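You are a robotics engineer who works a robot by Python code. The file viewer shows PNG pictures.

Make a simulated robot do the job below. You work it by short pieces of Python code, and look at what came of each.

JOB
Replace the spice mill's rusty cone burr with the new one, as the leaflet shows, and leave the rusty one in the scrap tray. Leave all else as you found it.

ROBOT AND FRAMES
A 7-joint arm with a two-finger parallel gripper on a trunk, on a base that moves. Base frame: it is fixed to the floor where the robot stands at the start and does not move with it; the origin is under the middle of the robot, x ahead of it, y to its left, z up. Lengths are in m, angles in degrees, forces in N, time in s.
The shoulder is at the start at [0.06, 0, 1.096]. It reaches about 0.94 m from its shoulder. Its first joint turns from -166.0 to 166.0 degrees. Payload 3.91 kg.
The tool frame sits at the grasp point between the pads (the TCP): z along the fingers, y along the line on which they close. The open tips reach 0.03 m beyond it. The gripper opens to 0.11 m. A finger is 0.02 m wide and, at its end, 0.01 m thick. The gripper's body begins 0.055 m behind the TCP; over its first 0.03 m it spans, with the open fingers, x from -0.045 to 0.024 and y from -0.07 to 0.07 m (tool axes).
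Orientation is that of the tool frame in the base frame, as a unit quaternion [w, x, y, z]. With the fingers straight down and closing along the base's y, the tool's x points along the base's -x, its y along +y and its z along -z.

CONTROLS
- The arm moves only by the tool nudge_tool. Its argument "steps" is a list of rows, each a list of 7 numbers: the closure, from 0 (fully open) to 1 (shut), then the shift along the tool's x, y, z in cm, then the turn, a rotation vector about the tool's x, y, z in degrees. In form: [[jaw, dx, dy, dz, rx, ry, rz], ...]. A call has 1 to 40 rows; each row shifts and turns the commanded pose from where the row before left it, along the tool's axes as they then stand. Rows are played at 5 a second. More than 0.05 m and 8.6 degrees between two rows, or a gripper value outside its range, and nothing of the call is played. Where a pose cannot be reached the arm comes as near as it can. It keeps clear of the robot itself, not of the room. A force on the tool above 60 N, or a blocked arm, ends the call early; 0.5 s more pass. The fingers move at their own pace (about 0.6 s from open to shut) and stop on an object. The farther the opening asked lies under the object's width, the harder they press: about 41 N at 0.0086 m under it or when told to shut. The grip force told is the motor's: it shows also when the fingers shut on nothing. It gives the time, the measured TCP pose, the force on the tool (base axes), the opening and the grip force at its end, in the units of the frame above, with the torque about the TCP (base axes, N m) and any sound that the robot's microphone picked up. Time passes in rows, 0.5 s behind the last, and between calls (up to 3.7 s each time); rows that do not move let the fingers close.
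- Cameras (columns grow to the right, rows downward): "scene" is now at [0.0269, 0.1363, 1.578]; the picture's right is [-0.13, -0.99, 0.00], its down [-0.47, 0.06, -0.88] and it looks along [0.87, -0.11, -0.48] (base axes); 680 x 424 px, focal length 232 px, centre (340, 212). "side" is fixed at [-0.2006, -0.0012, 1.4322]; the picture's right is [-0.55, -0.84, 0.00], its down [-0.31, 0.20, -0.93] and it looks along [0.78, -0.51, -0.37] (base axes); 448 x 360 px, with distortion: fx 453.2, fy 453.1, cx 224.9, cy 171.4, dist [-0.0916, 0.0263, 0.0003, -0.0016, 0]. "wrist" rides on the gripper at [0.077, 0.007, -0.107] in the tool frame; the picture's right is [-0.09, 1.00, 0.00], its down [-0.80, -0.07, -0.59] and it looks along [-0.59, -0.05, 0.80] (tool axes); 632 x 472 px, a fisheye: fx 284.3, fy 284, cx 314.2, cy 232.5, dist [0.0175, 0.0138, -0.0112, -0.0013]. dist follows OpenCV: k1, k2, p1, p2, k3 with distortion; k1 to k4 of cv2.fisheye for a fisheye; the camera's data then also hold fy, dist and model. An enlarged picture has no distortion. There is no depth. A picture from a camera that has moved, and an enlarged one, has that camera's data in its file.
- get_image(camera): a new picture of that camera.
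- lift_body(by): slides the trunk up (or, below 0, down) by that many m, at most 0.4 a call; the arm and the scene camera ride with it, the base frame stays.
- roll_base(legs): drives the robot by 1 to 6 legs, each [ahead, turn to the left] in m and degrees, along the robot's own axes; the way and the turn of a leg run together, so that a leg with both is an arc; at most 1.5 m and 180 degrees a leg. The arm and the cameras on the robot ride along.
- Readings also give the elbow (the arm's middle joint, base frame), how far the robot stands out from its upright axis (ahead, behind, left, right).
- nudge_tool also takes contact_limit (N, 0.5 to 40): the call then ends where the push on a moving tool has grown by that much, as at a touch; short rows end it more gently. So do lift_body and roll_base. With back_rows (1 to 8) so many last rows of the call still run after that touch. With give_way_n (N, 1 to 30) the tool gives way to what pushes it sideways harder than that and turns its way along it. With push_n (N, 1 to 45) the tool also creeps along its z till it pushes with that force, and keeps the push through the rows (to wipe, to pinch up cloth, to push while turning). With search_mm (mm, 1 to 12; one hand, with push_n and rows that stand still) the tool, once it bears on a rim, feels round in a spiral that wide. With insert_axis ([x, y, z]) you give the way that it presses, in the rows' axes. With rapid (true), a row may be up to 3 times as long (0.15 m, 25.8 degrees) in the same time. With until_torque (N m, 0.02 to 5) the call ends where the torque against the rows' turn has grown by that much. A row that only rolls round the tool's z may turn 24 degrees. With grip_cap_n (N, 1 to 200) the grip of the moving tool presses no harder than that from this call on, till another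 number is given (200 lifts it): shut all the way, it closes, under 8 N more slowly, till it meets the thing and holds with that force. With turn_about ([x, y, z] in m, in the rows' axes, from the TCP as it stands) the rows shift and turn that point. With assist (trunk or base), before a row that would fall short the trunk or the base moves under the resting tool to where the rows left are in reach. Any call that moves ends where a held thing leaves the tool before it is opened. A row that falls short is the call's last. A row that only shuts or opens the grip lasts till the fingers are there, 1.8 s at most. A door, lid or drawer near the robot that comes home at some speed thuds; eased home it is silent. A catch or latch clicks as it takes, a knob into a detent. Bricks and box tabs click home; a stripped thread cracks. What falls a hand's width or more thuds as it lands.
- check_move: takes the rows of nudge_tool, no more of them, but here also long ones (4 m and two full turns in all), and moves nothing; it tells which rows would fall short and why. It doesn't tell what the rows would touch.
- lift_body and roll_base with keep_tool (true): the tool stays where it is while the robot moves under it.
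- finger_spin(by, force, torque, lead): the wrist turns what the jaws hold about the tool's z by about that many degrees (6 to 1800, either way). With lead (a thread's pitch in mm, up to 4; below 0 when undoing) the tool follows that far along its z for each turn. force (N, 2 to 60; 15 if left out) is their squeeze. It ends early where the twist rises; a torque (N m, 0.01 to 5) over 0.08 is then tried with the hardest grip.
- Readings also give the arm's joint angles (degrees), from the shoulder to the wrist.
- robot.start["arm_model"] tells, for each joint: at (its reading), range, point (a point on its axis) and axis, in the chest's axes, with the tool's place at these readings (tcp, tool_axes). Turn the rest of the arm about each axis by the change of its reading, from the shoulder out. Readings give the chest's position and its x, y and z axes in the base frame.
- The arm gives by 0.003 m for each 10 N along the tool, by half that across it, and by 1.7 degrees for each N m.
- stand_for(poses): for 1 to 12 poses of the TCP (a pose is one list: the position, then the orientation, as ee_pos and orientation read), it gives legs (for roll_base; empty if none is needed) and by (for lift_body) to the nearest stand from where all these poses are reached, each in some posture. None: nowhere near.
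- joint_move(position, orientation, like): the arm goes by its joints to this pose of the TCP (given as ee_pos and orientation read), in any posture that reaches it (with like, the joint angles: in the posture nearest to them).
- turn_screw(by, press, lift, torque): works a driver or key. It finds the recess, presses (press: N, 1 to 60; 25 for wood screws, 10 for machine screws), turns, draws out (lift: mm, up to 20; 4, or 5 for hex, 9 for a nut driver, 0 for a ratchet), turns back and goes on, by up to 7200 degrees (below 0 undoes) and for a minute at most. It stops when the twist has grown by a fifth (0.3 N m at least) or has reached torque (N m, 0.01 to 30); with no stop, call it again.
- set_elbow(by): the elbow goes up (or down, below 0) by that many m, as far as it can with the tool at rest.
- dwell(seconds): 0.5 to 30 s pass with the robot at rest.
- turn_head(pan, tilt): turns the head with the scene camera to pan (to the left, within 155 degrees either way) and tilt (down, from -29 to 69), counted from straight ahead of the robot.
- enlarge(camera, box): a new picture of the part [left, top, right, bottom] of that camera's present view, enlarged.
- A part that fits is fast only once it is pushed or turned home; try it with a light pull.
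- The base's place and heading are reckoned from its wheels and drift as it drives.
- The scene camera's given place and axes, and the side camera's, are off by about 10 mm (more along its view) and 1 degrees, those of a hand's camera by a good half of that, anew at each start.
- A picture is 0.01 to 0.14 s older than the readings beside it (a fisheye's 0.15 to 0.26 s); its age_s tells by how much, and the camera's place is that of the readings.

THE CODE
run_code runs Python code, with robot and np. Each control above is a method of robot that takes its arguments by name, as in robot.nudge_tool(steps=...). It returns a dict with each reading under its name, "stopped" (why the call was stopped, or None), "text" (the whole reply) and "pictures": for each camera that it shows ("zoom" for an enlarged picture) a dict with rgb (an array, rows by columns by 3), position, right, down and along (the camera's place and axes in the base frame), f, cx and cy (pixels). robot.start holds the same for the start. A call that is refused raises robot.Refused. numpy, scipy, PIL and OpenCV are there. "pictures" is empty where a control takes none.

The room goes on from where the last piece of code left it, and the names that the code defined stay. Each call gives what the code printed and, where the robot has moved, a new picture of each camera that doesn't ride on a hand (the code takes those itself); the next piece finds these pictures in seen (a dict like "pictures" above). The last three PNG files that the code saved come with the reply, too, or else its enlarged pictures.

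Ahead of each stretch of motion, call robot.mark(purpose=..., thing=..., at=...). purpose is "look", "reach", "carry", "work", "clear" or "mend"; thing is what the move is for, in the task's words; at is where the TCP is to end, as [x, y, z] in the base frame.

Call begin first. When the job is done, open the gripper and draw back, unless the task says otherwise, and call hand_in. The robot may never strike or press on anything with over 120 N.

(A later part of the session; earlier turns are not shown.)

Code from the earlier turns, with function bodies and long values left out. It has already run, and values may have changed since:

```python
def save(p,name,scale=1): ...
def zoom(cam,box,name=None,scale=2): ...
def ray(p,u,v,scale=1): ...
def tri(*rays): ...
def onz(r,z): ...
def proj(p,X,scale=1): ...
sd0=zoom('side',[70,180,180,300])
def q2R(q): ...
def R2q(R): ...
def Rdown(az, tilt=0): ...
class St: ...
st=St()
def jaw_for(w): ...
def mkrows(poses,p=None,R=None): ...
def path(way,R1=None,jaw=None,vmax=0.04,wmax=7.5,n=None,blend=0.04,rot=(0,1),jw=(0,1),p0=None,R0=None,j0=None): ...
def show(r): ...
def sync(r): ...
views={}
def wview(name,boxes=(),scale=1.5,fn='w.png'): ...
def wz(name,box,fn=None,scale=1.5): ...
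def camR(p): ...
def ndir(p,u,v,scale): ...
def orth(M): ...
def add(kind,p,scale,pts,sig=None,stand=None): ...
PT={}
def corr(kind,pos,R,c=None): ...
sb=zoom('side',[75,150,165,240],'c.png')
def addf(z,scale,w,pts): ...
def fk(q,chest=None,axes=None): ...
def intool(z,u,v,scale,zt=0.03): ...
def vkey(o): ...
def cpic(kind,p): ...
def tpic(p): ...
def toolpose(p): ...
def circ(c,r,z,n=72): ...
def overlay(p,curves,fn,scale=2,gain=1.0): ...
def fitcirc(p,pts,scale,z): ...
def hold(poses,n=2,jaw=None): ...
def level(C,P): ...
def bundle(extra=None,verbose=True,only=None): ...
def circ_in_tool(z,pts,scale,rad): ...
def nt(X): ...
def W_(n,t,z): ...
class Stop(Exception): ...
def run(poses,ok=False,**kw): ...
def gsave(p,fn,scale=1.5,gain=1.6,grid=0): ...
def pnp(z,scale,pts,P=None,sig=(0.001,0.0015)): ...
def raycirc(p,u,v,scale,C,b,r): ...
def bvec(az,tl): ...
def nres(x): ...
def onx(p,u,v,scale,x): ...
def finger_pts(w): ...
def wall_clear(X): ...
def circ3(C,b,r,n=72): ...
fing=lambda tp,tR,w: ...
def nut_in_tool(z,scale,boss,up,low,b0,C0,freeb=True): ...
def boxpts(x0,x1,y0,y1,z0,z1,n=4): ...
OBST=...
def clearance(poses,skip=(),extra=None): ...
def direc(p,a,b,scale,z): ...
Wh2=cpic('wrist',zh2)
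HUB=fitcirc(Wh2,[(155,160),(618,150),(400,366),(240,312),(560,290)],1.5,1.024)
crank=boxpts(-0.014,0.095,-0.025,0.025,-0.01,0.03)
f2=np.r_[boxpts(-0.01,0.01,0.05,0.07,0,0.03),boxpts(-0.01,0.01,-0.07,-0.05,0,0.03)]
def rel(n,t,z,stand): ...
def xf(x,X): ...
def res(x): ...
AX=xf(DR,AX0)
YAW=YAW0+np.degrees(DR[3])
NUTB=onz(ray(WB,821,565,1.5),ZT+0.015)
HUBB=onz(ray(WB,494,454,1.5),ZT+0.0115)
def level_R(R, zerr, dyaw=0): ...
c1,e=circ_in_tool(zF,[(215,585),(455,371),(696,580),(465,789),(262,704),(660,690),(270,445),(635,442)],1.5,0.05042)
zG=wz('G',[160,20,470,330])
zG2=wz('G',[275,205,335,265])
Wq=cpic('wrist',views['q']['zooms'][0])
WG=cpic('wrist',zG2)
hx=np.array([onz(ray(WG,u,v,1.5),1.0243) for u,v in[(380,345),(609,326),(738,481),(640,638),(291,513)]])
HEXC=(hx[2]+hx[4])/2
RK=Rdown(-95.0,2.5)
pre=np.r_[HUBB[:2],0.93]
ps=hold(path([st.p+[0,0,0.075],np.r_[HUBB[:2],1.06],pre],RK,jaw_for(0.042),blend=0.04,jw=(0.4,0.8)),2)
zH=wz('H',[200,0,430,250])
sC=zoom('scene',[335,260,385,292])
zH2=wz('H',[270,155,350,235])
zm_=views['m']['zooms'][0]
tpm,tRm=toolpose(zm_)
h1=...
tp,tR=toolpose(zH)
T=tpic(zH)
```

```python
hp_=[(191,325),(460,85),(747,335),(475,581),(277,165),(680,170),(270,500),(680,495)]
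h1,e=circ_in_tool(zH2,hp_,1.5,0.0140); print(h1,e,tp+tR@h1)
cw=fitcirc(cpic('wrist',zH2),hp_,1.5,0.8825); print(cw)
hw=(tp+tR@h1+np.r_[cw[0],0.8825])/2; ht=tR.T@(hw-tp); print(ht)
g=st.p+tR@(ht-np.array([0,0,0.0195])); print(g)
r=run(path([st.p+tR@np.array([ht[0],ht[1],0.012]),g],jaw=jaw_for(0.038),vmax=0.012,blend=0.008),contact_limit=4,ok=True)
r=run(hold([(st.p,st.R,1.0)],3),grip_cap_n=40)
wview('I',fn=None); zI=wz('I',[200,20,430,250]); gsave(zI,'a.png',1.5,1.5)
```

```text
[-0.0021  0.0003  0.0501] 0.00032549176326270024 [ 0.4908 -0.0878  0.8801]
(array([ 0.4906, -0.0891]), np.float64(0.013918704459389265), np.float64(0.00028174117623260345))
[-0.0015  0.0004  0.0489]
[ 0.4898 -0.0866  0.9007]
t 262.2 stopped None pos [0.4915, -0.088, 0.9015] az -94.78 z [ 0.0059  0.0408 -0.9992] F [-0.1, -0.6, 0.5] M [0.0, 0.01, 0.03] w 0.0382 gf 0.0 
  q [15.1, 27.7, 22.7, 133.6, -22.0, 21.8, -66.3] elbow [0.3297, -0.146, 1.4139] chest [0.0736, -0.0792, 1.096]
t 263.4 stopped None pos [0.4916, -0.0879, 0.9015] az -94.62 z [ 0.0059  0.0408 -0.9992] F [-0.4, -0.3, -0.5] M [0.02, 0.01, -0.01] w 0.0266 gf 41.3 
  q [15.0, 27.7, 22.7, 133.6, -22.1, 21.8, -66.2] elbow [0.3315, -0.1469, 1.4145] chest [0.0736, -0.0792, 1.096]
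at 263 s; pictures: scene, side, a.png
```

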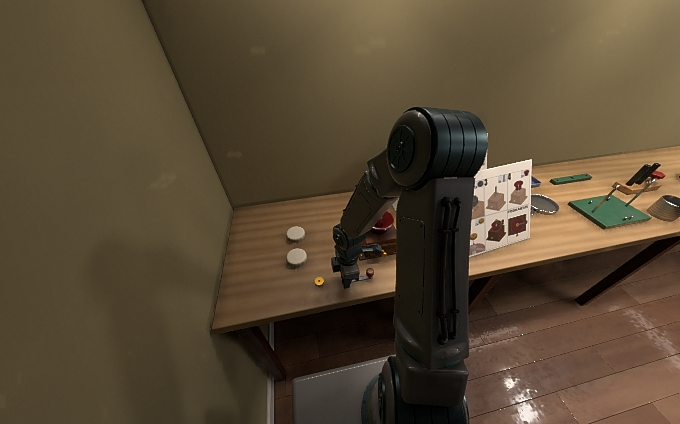

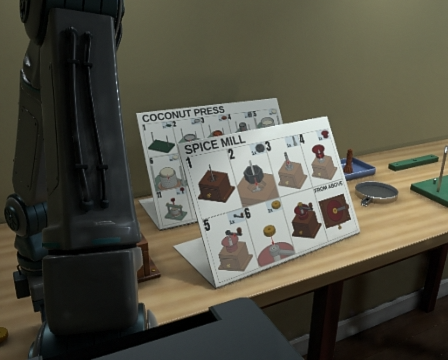

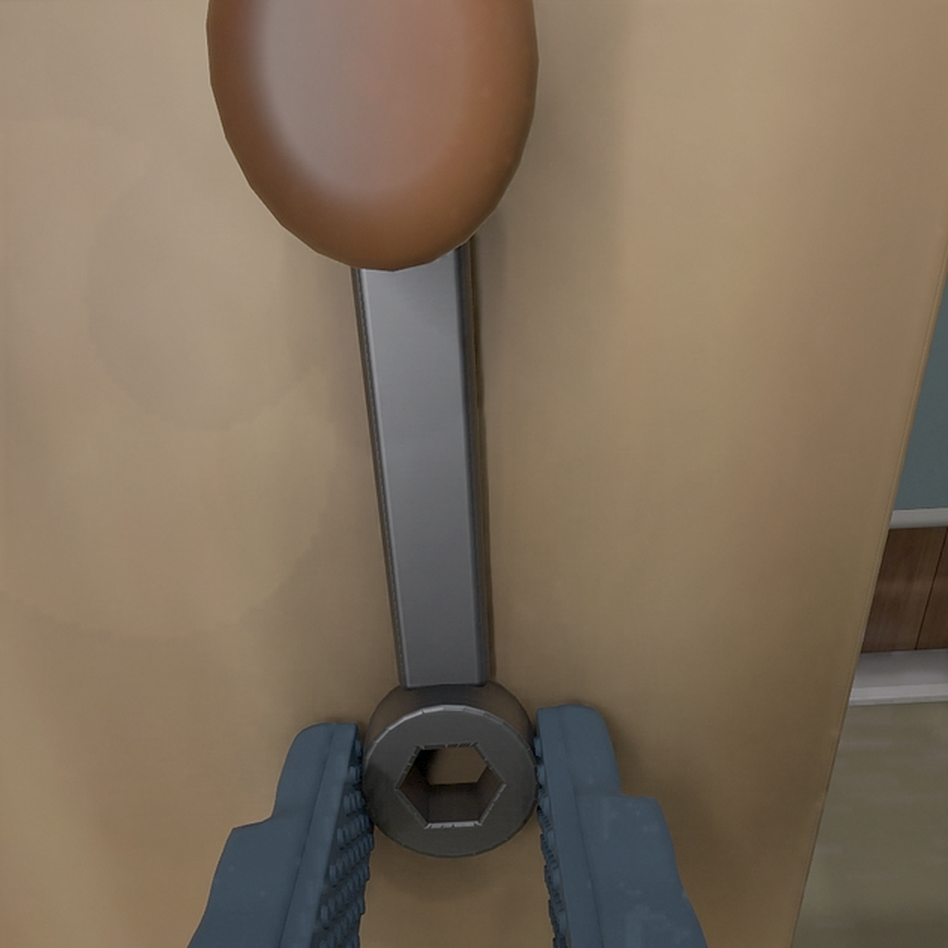

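```python
from scipy.ndimage import map_coordinates,gaussian_filter
def edge_plane(z,a,b,scale=1.5,half=7,mode='grad',sign=0,n=60):
    G=gaussian_filter(np.asarray(z['rgb'],float).mean(2),0.8); a=(np.array(a,float)+.5)/scale-.5; b=(np.array(b,float)+.5)/scale-.5
    d=(b-a)/np.linalg.norm(b-a); nn=np.array([-d[1],d[0]]); 
    if nn[0]<0: nn=-nn
    s=np.arange(-half,half+0.01,0.05)/scale; P=[]
    for t in np.linspace(0,1,n):
        c=a+(b-a)*t; pts=c+np.outer(s,nn); v=map_coordinates(G,[pts[:,1],pts[:,0]],order=3)
        g=np.gradient(v)*sign if mode=='grad' else v*sign
        P.append(pts[g.argmax()])
    P=np.array(P); D_=np.array([ray(tpic(z),u,v,1)[1] for u,v in P]); keep=np.ones(len(P),bool)
    for _ in range(4):
        nrm=np.linalg.svd(D_[keep])[2][-1]; e=D_@nrm; keep=np.abs(e)<2.2*e[keep].std()
    return nrm,e[keep].std()*z['f'],keep.sum()
def armdir(z,L,R_,**k):
    n1=edge_plane(z,*L,sign=-1); n2=edge_plane(z,*R_,sign=1); d=np.cross(n1[0],n2[0]); d/=np.linalg.norm(d); d*=np.sign(d[0])
    return d,'nose-up %.2f yaw %.2f'%(-np.degrees(np.arcsin(d[2])),np.degrees(np.arctan2(d[1],d[0]))),n1[1:],n2[1:]
zI2=wz('I',[265,62,345,185]); gsave(zI2,'a.png',1.5,1.5)
print('o',armdir(views['o']['zooms'][0],((395,700),(327,295)),((484,700),(439,280))))
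print('I',armdir(zI,((398,675),(352,280)),((494,670),(476,255))))
```

```text
o (array([ 0.999 , -0.0251, -0.0377]), 'nose-up 2.16 yaw -1.44', (np.float64(0.23293511240217102), np.int64(56)), (np.float64(0.37916018701390863), np.int64(47)))
I (array([ 0.9995,  0.023 , -0.0231]), 'nose-up 1.32 yaw 1.32', (np.float64(0.06991005215732561), np.int64(60)), (np.float64(0.2604301142944132), np.int64(57)))
at 263 s; pictures: a.png
```

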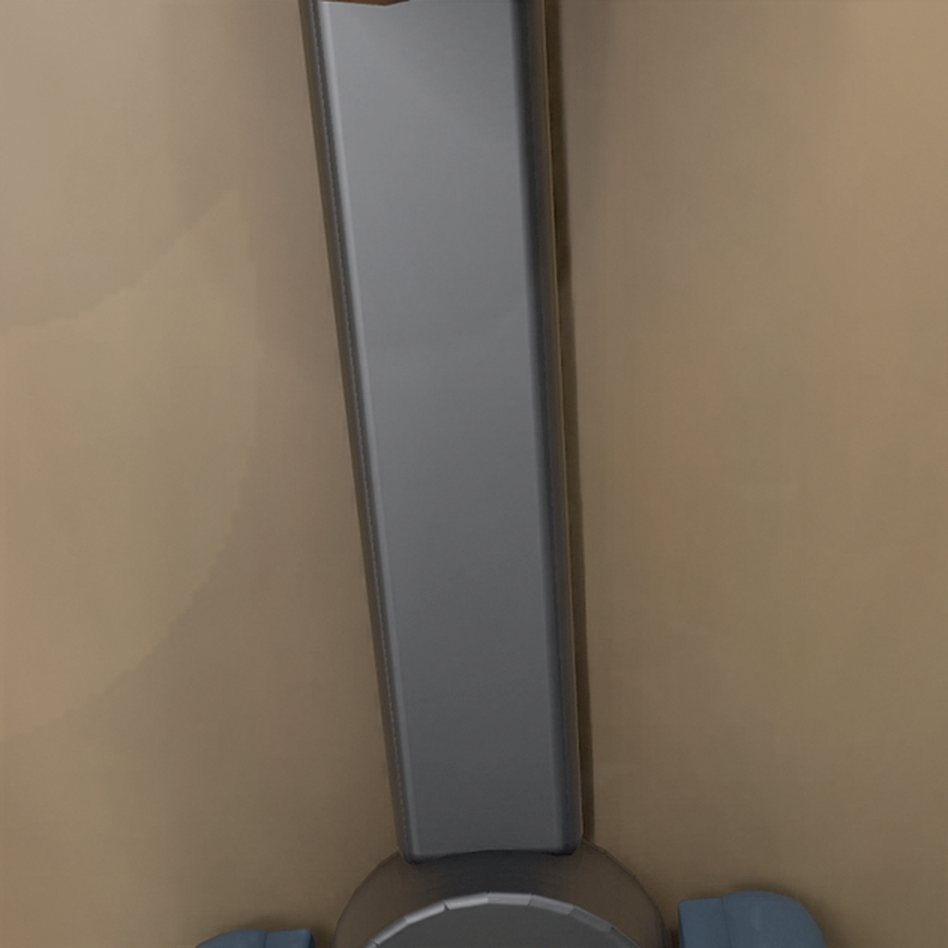

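```python
def two(z,e1,e2):
    n1=edge_plane(z,*e1[0],**e1[1]); n2=edge_plane(z,*e2[0],**e2[1]); d=np.cross(n1[0],n2[0]); d/=np.linalg.norm(d); d*=np.sign(d[0])
    return 'nose-up %.2f yaw %.2f'%(-np.degrees(np.arcsin(d[2])),np.degrees(np.arctan2(d[1],d[0]))),np.round([n1[1],n2[1]],2),n1[2],n2[2]
print('ridges',two(zI2,(((405,840),(329,20)),dict(mode='val',sign=1,half=6)),(((567,830),(529,20)),dict(mode='val',sign=-1,half=7))))
print('silh',two(zI2,(((398,830),(303,20)),dict(sign=-1,half=5)),(((582,825),(546,20)),dict(sign=-1,half=4))))
def pitch_from(p,a,b,scale,az):
    n=np.cross(ray(p,*a,scale)[1],ray(p,*b,scale)[1]); h=np.array([np.cos(np.radians(az)),np.sin(np.radians(az)),0]); return np.degrees(np.arctan(-(n@h)/n[2]))
print('start pitch',pitch_from(cpic('side',sb),(420,489),(702,445),2,-96.5),pitch_from(cpic('side',sd0),(400,186),(610,154),2,-96.5))
sref=cpic('side',zoom('side',[88,170,160,230]))
print('loose',pitch_from(sref,(445,617),(978,547),2.5,-97.8),'in grip, lifted',pitch_from(sref,(432,363),(962,302),2.5,-98.9))
```

```text
ridges ('nose-up -3.71 yaw 1.30', array([0.54, 0.2 ]), np.int64(60), np.int64(55))
silh ('nose-up 2.34 yaw 1.42', array([0.07, 0.08]), np.int64(57), np.int64(58))
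start pitch -2.6301451903178314 -2.8513483828689634
loose -3.545814915768951 in grip, lifted -3.0833793314219173
at 263 s; pictures: 263_zoom.png
```

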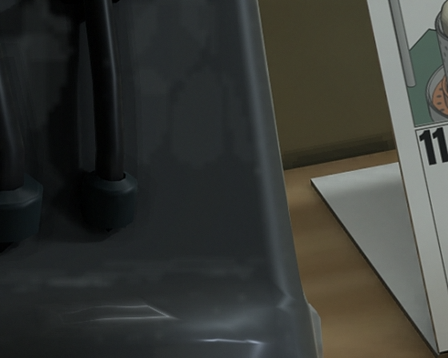

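```python
zI3=wz('I',[268,170,348,245]); gsave(zI3,'a.png',1.5,1.8)
hI,e=circ_in_tool(zI,[(363,780),(537,778),(450,857),(449,704)],1.5,0.01405); print(hI,e)
RK=Rdown(-95.1,2.4); HBOT=hI+np.array([0.0005,0,0.0115])
pre=np.r_[HEXC[:2],1.043]-RK@HBOT
ps=path([np.r_[st.p[:2],1.10],np.r_[pre[:2],1.10],pre],RK,blend=0.035,vmax=0.035)
print(pre,len(ps),clearance(ps),clearance(ps,extra=crank,skip=['table']))
robot.mark(purpose='carry',thing='crank',at=list(pre-[0,0,0.03]))
r=run(ps)
r=run(hold(path([st.p-[0,0,0.013]],n=3),2),contact_limit=4,ok=True)
wview('J',fn=None); zJ=wz('J',[200,20,430,250]); gsave(zJ,'b.png',1.5,1.5)
zJ2=wz('J',[268,170,348,245]); gsave(zJ2,'c.png',1.5,1.8)
```

```text
[ 0.0007 -0.0002  0.0239] 8.345411680791941e-05
[ 0.6091 -0.2518  1.0785] 15 {'leaf': (0.047, 14)} {'dknob': (0.049, 0), 'hopper': (0.043, 14), 'spindle': (0.014, 14)}
t 267.0 stopped None pos [0.6119, -0.2535, 1.0792] az -94.62 z [ 0.0059  0.0408 -0.9992] F [0.4, -0.1, -1.1] M [0.09, 0.0, 0.0] w 0.0266 gf 40.8 
  q [35.2, 26.2, 29.0, 96.6, -11.4, 61.0, -95.2] elbow [0.2933, -0.2016, 1.4213] chest [0.0737, -0.0793, 1.0957]
t 268.3 stopped None pos [0.6117, -0.2525, 1.0663] az -94.78 z [ 0.0061  0.0436 -0.999 ] F [0.6, 0.4, -0.8] M [0.08, -0.03, 0.01] w 0.0266 gf 41.1 
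  q [35.0, 27.0, 28.7, 97.7, -11.8, 59.1, -94.9] elbow [0.2943, -0.207, 1.4199] chest [0.0737, -0.0793, 1.0957]
at 268 s; pictures: scene, side, a.png, b.png, c.png
```

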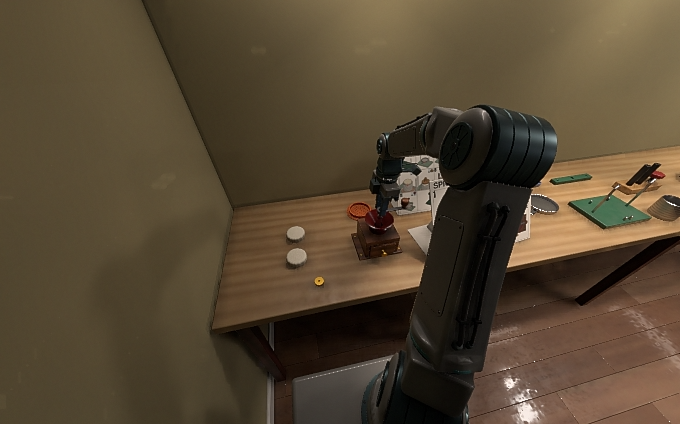

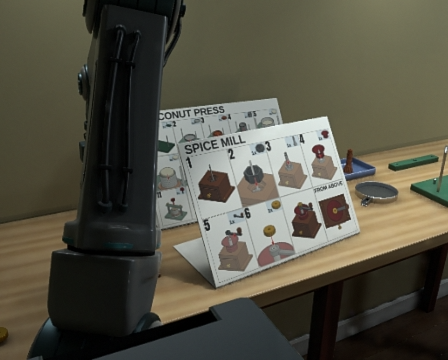

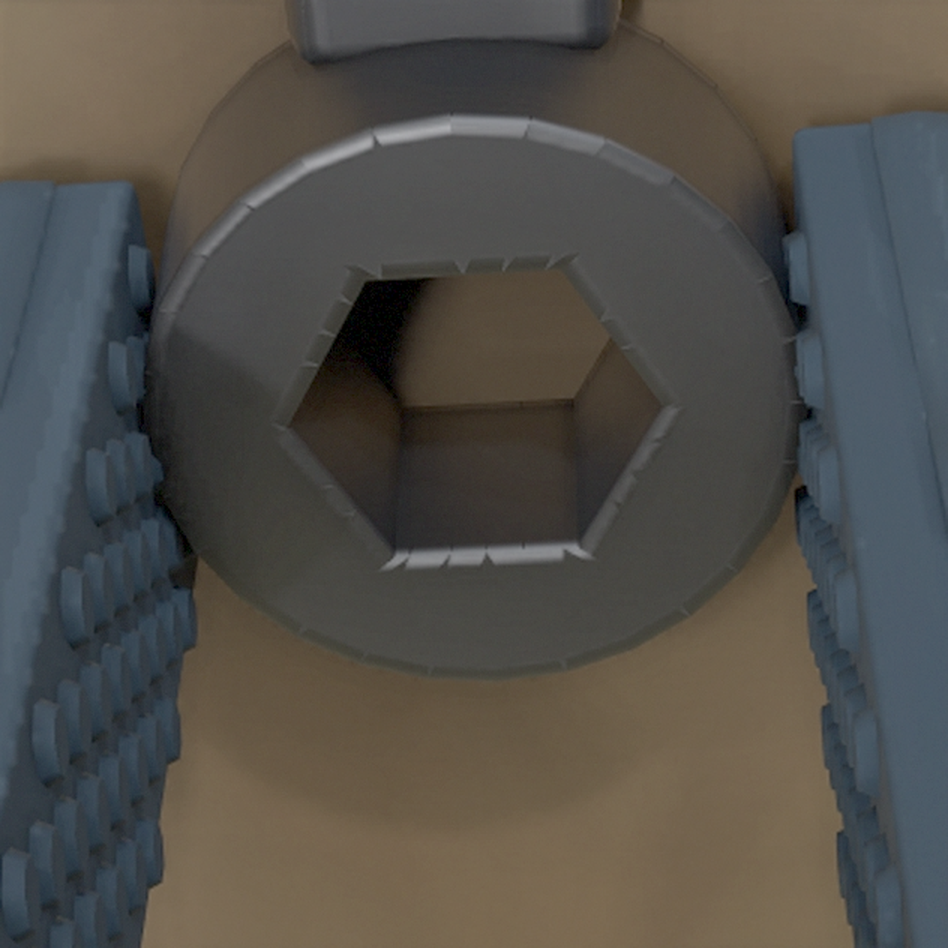

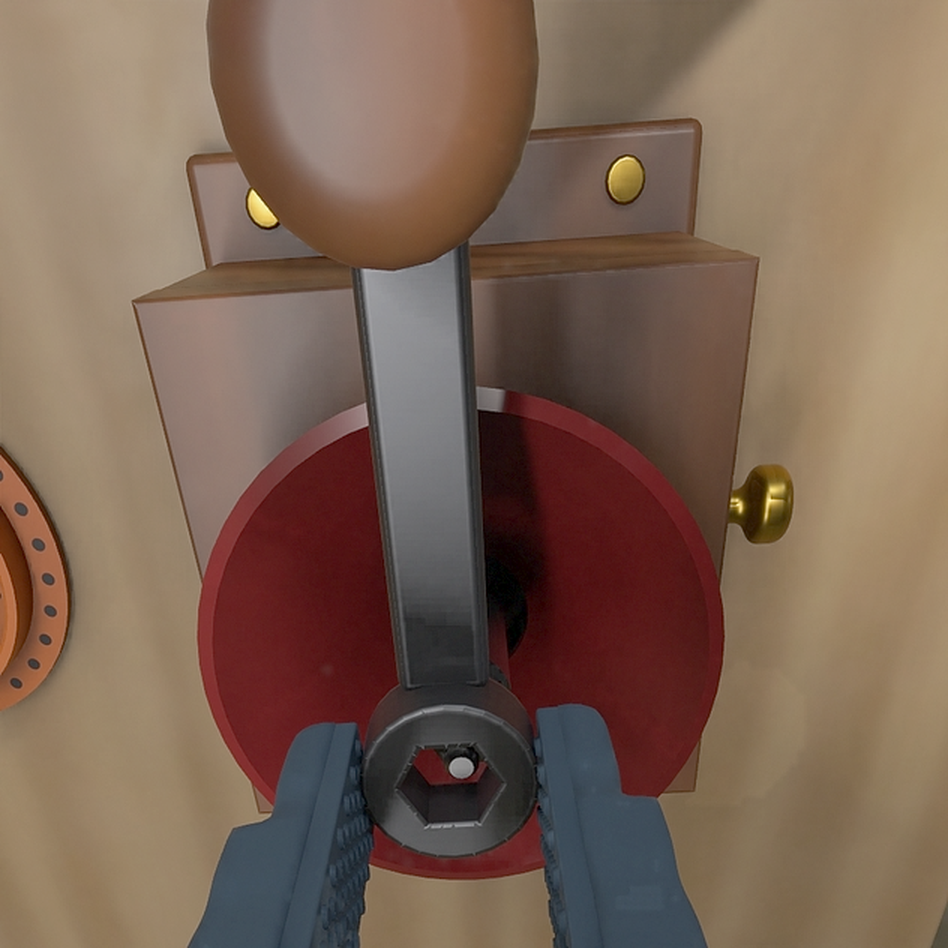

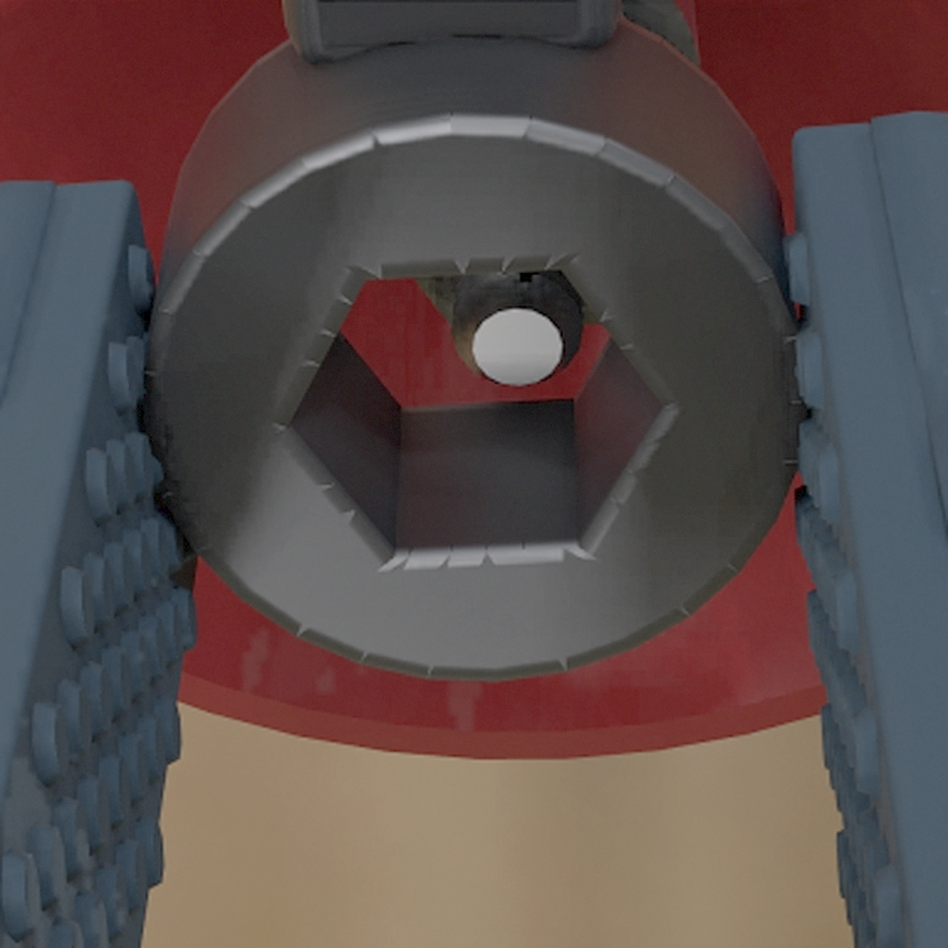

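```python
pnp(zJ,1.5,dict(screwFR=(625,179.5),BRtop=(132,302),FRtop=(759,257),FLtop=(695,790),BLtop=(259,813),tip=(461.5,767.5)),sig=(0.0015,0.002))
tp,tR=toolpose(zJ); print('tool',tp,'cmd',st.p,tR[:,2],'az',np.degrees(np.arctan2(tR[1,0],tR[0,0])),'tip in tool',tR.T@(PT['tip']-tp))
Tp=tpic(views['p']['zooms'][0]); Lp=np.linalg.norm(onz(ray(Tp,349,472,1.5),0.0166)-onz(ray(Tp,530,452,1.5),0.0166))
Lh=np.mean([np.linalg.norm(onz(ray(Wh2,*a,1.5),1.0246)-onz(ray(Wh2,*b,1.5),1.0246)) for a,b in[((250,206),(519,99)),((377,286),(398,24))]]); print(Lp,Lh)
TJ=tpic(zJ2)
for zz in(0.019,0.020,0.021,0.022,0.023):
    A_,B_=onz(ray(TJ,273,427,1.5),zz),onz(ray(TJ,683,408,1.5),zz); top=(A_+B_)/2
    print(zz,round(np.linalg.norm(A_-B_),5),top,round(fitcirc(TJ,[(144,385),(805,405),(470,113),(495,680)],1.5,zz)[1],5),'bottom vs hex',tp+tR@(top+0.0115*np.array([0.041,0,1]))-HEXC)
print('p radius',fitcirc(Tp,[(294,455),(584,450),(440,326),(440,584)],1.5,0.0166),'h radius',HUB[1])
sC=zoom('scene',[362,195,407,232]); gsave(sC,'b.png',1.5,1.5)
```

```text
pnp [ 1.47 -0.9   1.06] [ 0.03 -0.08  0.16] res [0.4 0.5 1.2 0.5 0.5 0.4]
tool [ 0.6111 -0.2524  1.0654] cmd [ 0.6091 -0.2518  1.0655] [ 0.0058  0.0431 -0.9991] az -94.82466561241755 tip in tool [0.001  0.0017 0.029 ]
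0.01719497712342681 0.017258341333083363
0.019 0.0173 [0.0032 0.0002 0.019 ] 0.01381 bottom vs hex [ 0.0015 -0.0031  0.0105]
0.02 0.01745 [0.0026 0.0002 0.02  ] 0.01392 bottom vs hex [ 0.0016 -0.0025  0.0095]
0.021 0.01759 [0.002  0.0001 0.021 ] 0.01404 bottom vs hex [ 0.0018 -0.0019  0.0085]
0.022 0.01773 [0.0014 0.     0.022 ] 0.01415 bottom vs hex [ 0.0019 -0.0012  0.0075]
0.023 0.01788 [ 0.0008 -0.      0.023 ] 0.01427 bottom vs hex [ 0.002  -0.0006  0.0066]
p radius (array([-0.0003,  0.0001]), np.float64(0.013956720079336184), np.float64(0.0003346236491497505)) h radius 0.014090790044480644
at 268 s; pictures: b.png
```

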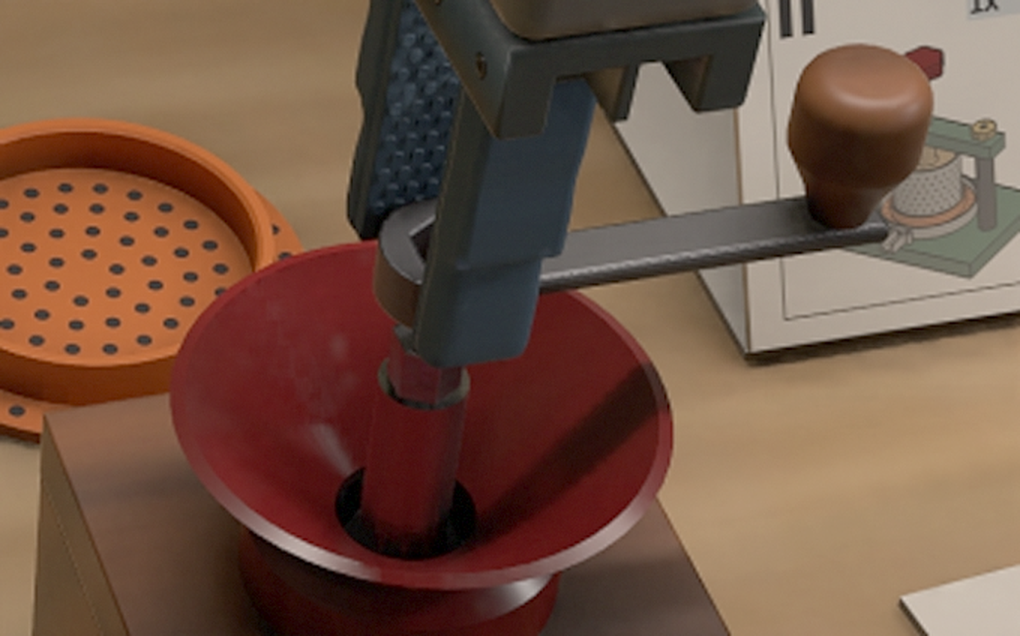

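```python
sJ=zoom('scene',[370,203,392,225]); SJ=cpic('scene',sJ)
def cs_for(zz):
    top=(onz(ray(TJ,273,427,1.5),zz)+onz(ray(TJ,683,408,1.5),zz))/2; w=tp+tR@top
    return [circ(w,0.014,w[2]-0.0003,120),circ(w,0.014,w[2]-0.011,120)]
overlay(SJ,[circ(HEXC,0.009,1.0131,60),circ(AX,0.0145,0.9738)]+cs_for(0.019)+cs_for(0.022),'a.png',2,1.8)
```

```text
at 268 s; pictures: a.png
```

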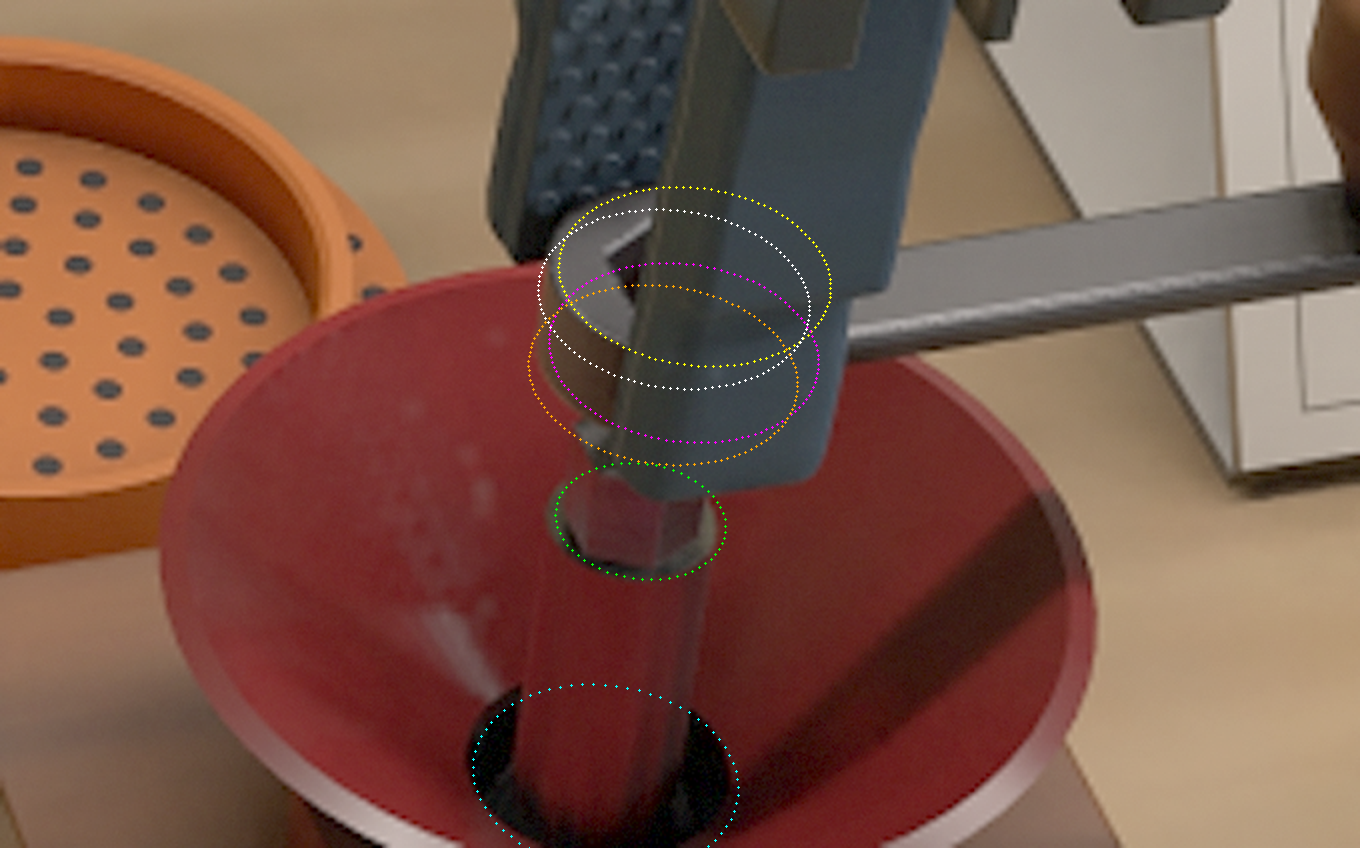

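```python
g=st.p+np.array([-0.0016,0.0027,0]); zseat=st.p[2]-0.0213; print(zseat)
robot.mark(purpose='carry',thing='crank (onto the hex)',at=[g[0],g[1],zseat])
r=run([(g-[0,0,z_],st.R,1.0) for z_ in(0.002,0.005,0.007,0.009,0.011,0.013,0.016,0.019,0.021,0.023,0.025,0.027)],contact_limit=7,ok=True)
wview('K',fn=None); zK=wz('K',[200,20,430,250]); gsave(zK,'b.png',1.5,1.5)
zK2=wz('K',[268,170,348,245]); gsave(zK2,'c.png',1.5,1.8)
sK=zoom('scene',[362,195,407,232]); gsave(sK,'a.png',1.5,1.5)
```

```text
1.0441646805855989
["joints allow a turn about the tool's z of: [330.0, -120.0]", "stopped in row 12: the force on the tool changed by as much as was asked; the commanded pose now lies on the row's line, as far along as the tool got"]
t 271.3 stopped stopped in row 12: the force on the tool changed by as much as was asked; the commanded pose now lies on the row's line, as far along as the tool got pos [0.608, -0.25, 1.0437] az -94.54 z [ 0.0045  0.0423 -0.9991] F [-0.3, 0.6, 0.3] M [0.04, 0.0, -0.01] w 0.0266 gf 40.7 
  q [34.5, 28.1, 28.1, 99.9, -12.6, 55.9, -94.1] elbow [0.3019, -0.2093, 1.4146] chest [0.0737, -0.0792, 1.0956]
at 271 s; pictures: scene, side, b.png, c.png, a.png
```

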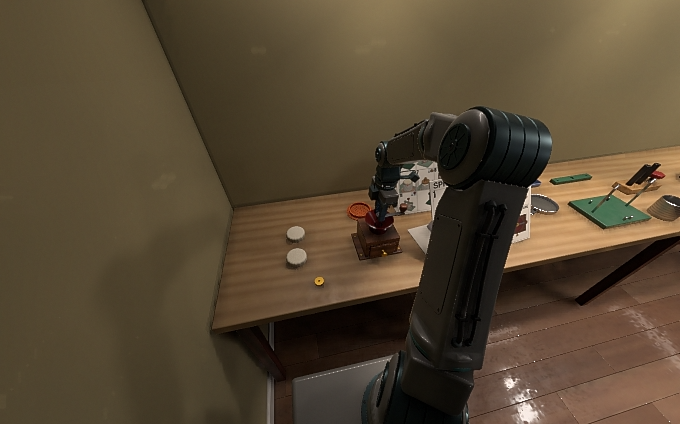

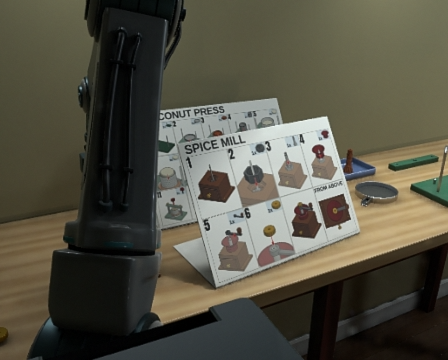

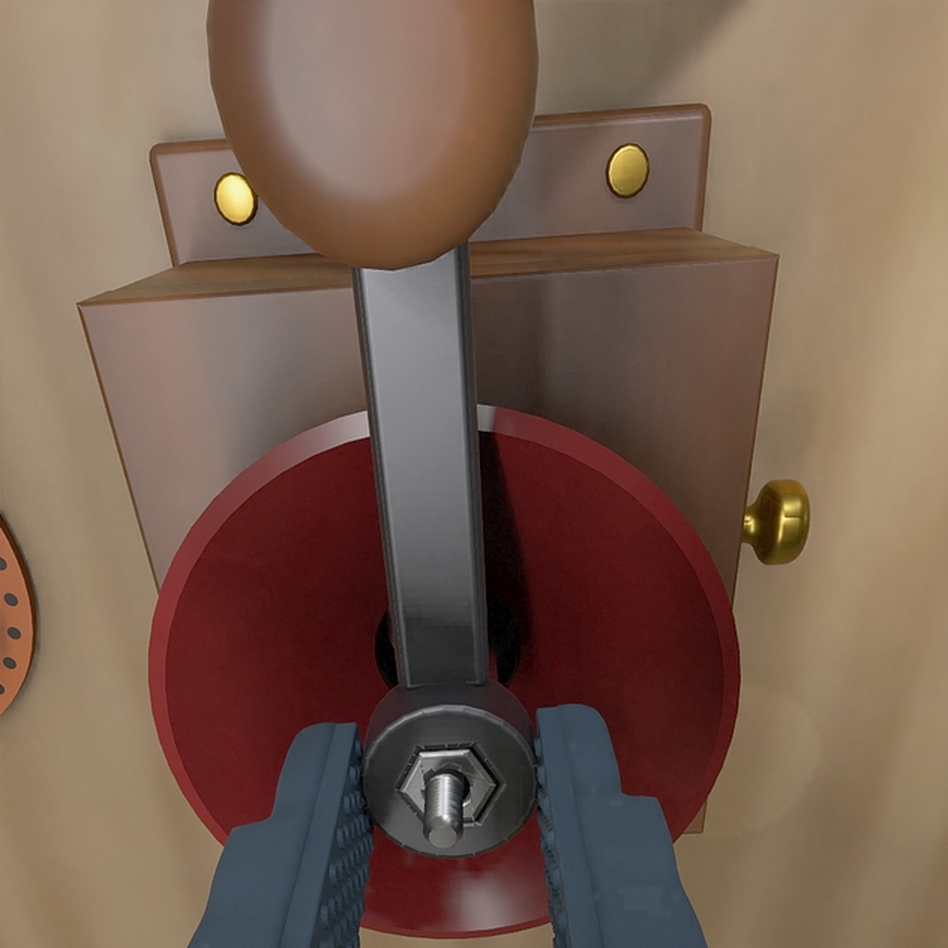

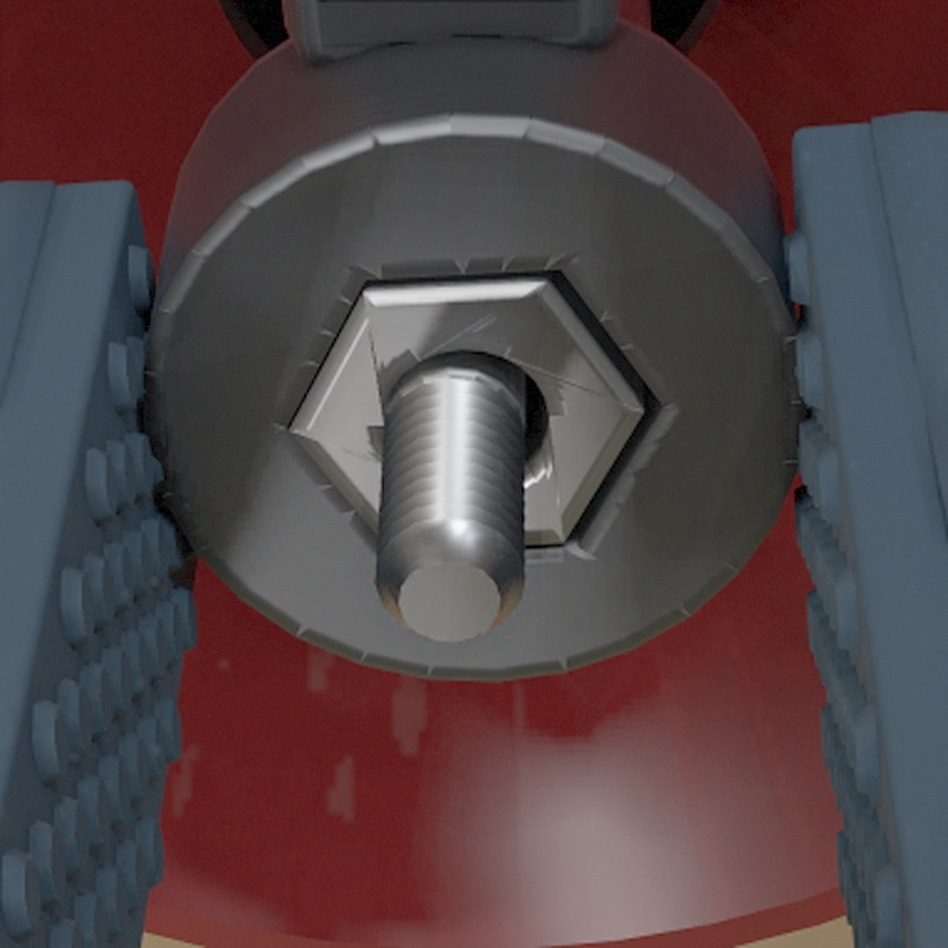

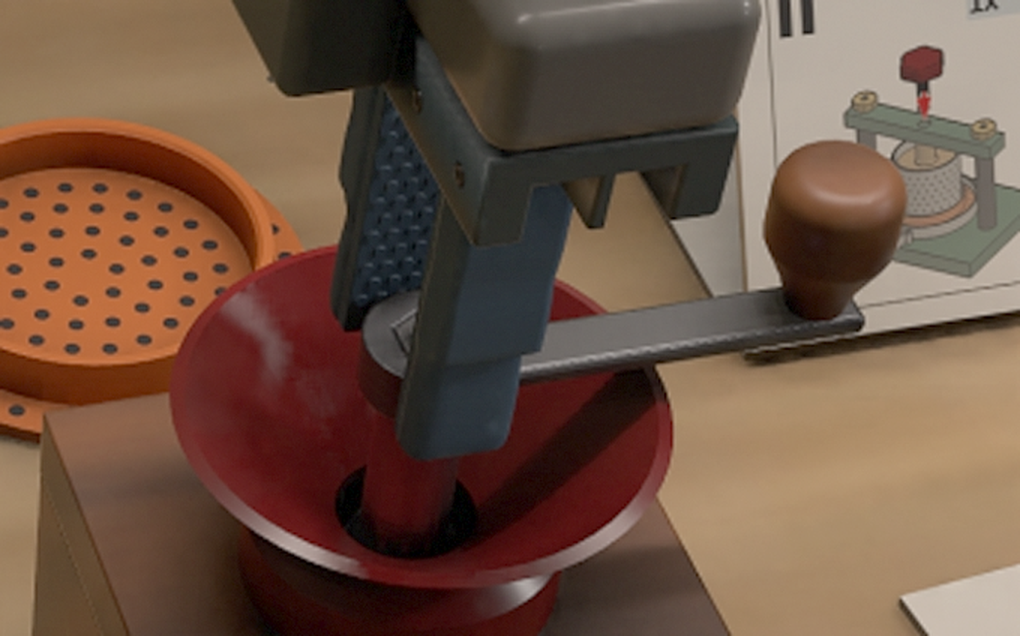

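```python
robot.mark(purpose='clear',thing='crank',at=list(st.p+[0,0,0.05]))
r=run([(st.p,st.R,jaw_for(0.044))]*2)
RNU=Rdown(YAW-90); pre=np.r_[NUTB[:2],0.928]; OBST['knob']=('cyl',(0,-0.083,0.014,1.055))
ps=hold(path([st.p+[0,0,0.055],np.r_[NUTB[:2],1.04],pre],RNU,blend=0.025),2)
f3=np.r_[boxpts(-0.01,0.01,0.022,0.036,0,0.03),boxpts(-0.01,0.01,-0.036,-0.022,0,0.03)]
print(len(ps),clearance(ps),clearance(ps,extra=f3),[np.round(nt(p[0]),3) for p in ps[:5]],robot.check_move(steps=mkrows(ps))['text'])
robot.mark(purpose='reach',thing='brass nut',at=[NUTB[0],NUTB[1],0.9055])
r=run(ps)
wview('L',fn=None); zL=wz('L',[255,135,375,255]); gsave(zL,'a.png',1.5,1.4)
sK=zoom('scene',[362,195,407,232]); gsave(sK,'b.png',1.5,1.5)
```

```text
t 272.1 stopped None pos [0.6076, -0.251, 1.0436] az -94.54 z [ 0.0045  0.0423 -0.9991] F [-0.6, 0.4, -0.3] M [0.0, -0.04, 0.0] w 0.044 gf 0.1 
  q [34.7, 28.0, 28.1, 100.1, -12.6, 55.8, -94.2] elbow [0.3009, -0.2087, 1.4142] chest [0.0736, -0.0793, 1.0957]
16 {'leaf': (0.04, 0)} {'hopper': (0.016, 0), 'spindle': (0.011, 1), 'table': (0.028, 13)} [array([-0.002,  0.002,  1.05 ]), array([-0.002,  0.002,  1.069]), array([-0.008,  0.013,  1.094]), array([-0.024,  0.046,  1.087]), array([-0.041,  0.079,  1.079])] every row is in reach
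t 275.4 stopped None pos [0.5149, -0.0062, 0.9291] az -96.49 z [ 0.0027 -0.003  -1.    ] F [0.1, -1.1, 0.5] M [0.0, -0.01, 0.01] w 0.044 gf 0.0 
  q [4.2, 27.2, 26.6, 127.3, -24.4, 30.3, -49.1] elbow [0.336, -0.108, 1.4173] chest [0.0736, -0.0792, 1.0957]
at 275 s; pictures: scene, side, a.png, b.png
```

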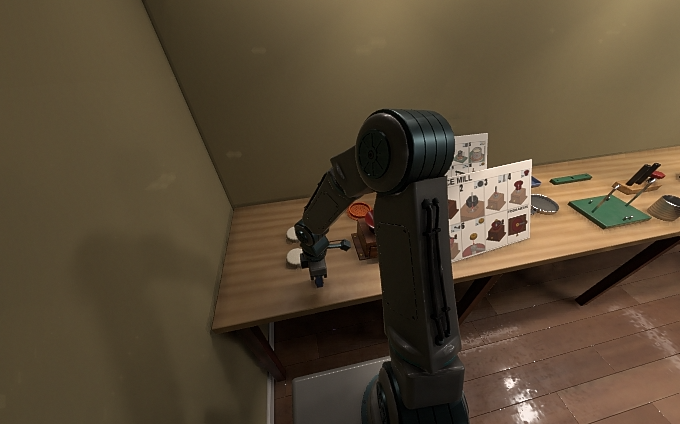

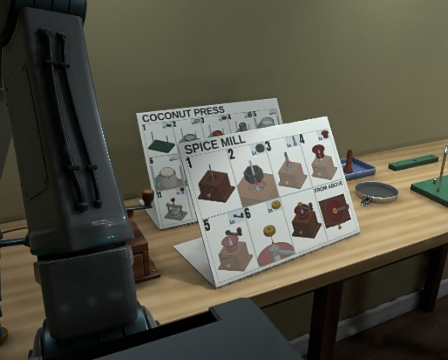

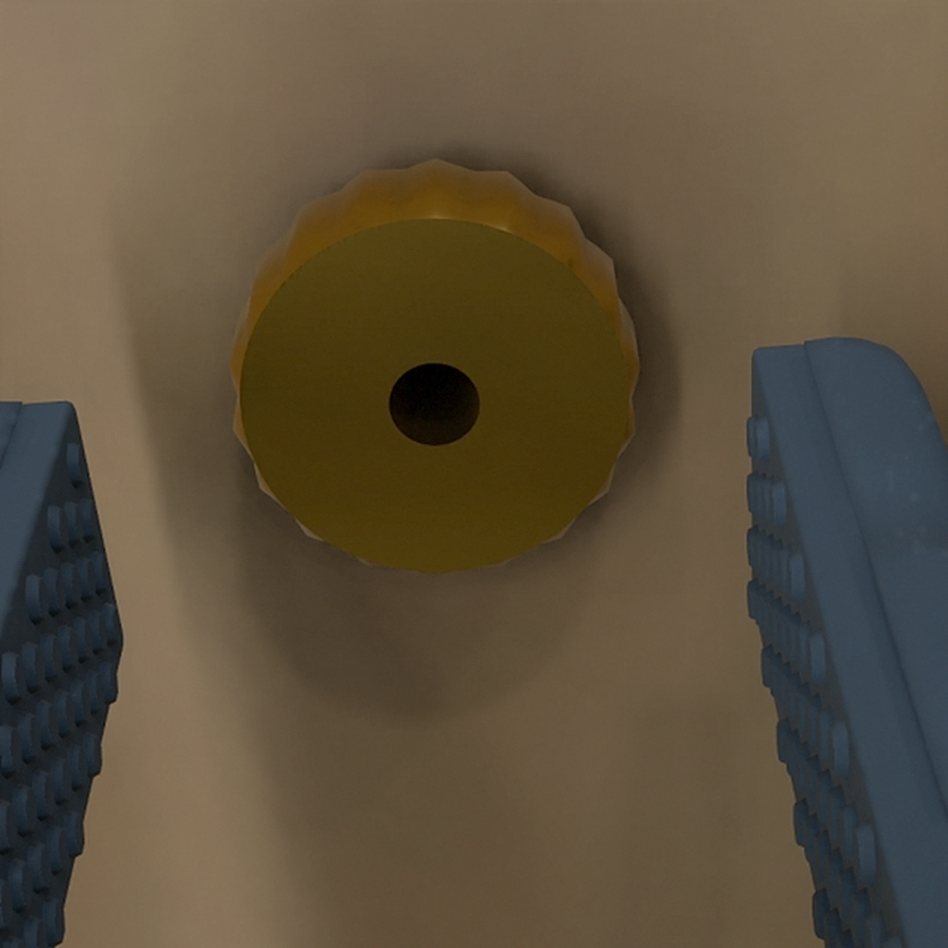

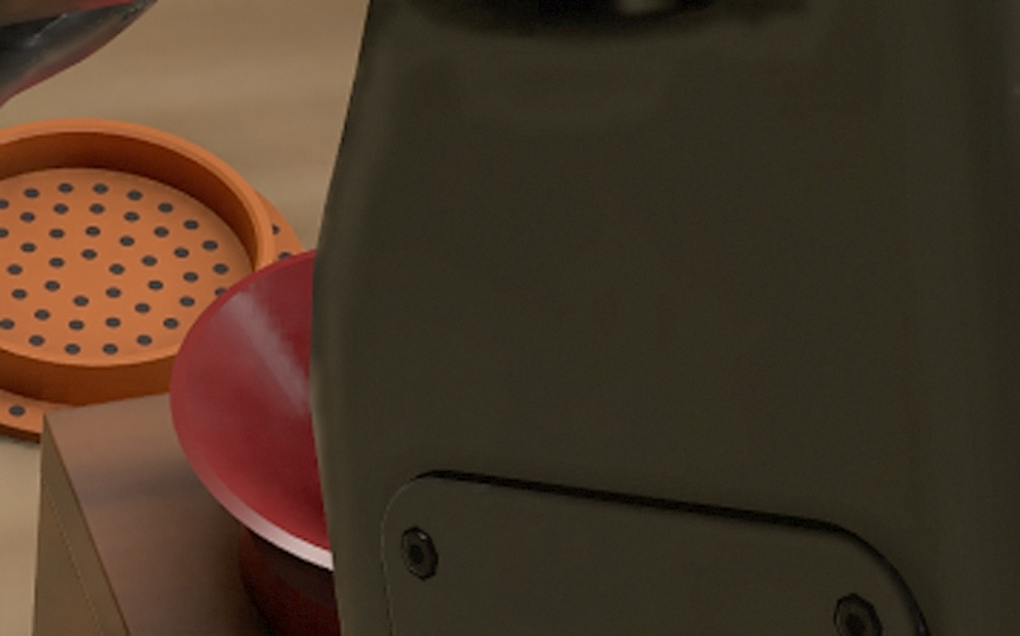

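```python
npx=[(240,398),(436,218),(629,395),(435,572),(292,272),(574,270),(300,522),(570,520)]
c,e=circ_in_tool(zL,npx,1.5,0.01457); tp,tR=toolpose(zL); print(c,e,tp,tp+tR@c,onz(ray(tpic(zL),434.5,404,1.5),c[2]),fitcirc(cpic('wrist',zL),npx,1.5,0.886))
zz=(c[2]+(0.9291-0.886))/2; ct=onz(ray(tpic(zL),434.5,404,1.5),zz); print(ct)
g=st.p+tR@(ct-np.array([0,0,0.0195]))
r=run(path([st.p+tR@np.array([ct[0],ct[1],0.01]),g],jaw=jaw_for(0.04),vmax=0.012,blend=0.008))
r=run(hold([(st.p,st.R,1.0)],3),grip_cap_n=25)
wview('M',fn=None); zM=wz('M',[255,155,365,265]); gsave(zM,'a.png',1.5,1.4)
```

```text
[0.001  0.0007 0.0432] 0.00011072681515995192 [ 0.5168 -0.0064  0.9289] [ 0.5161 -0.0074  0.8857] [0.001  0.0007 0.0432] (array([ 0.516 , -0.0076]), np.float64(0.014535604335865053), np.float64(0.00012237854030519926))
[0.001  0.0007 0.0432]
t 276.4 stopped None pos [0.5177, -0.0064, 0.9038] az -96.49 z [ 0.0027 -0.003  -1.    ] F [0.0, 0.3, -0.7] M [-0.02, 0.0, 0.01] w 0.0401 gf 0.0 
  q [1.8, 30.4, 23.8, 127.3, -27.2, 27.1, -46.6] elbow [0.3538, -0.1034, 1.4058] chest [0.0737, -0.0791, 1.0957]
t 278.2 stopped None pos [0.5177, -0.0062, 0.9036] az -96.49 z [ 0.0025 -0.0058 -1.    ] F [0.0, 0.0, 0.2] M [0.0, 0.0, 0.02] w 0.0301 gf 23.8 
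  q [1.7, 30.4, 23.8, 127.3, -27.2, 27.1, -46.6] elbow [0.3561, -0.1028, 1.4062] chest [0.0737, -0.0792, 1.0957]
at 278 s; pictures: scene, side, a.png
```

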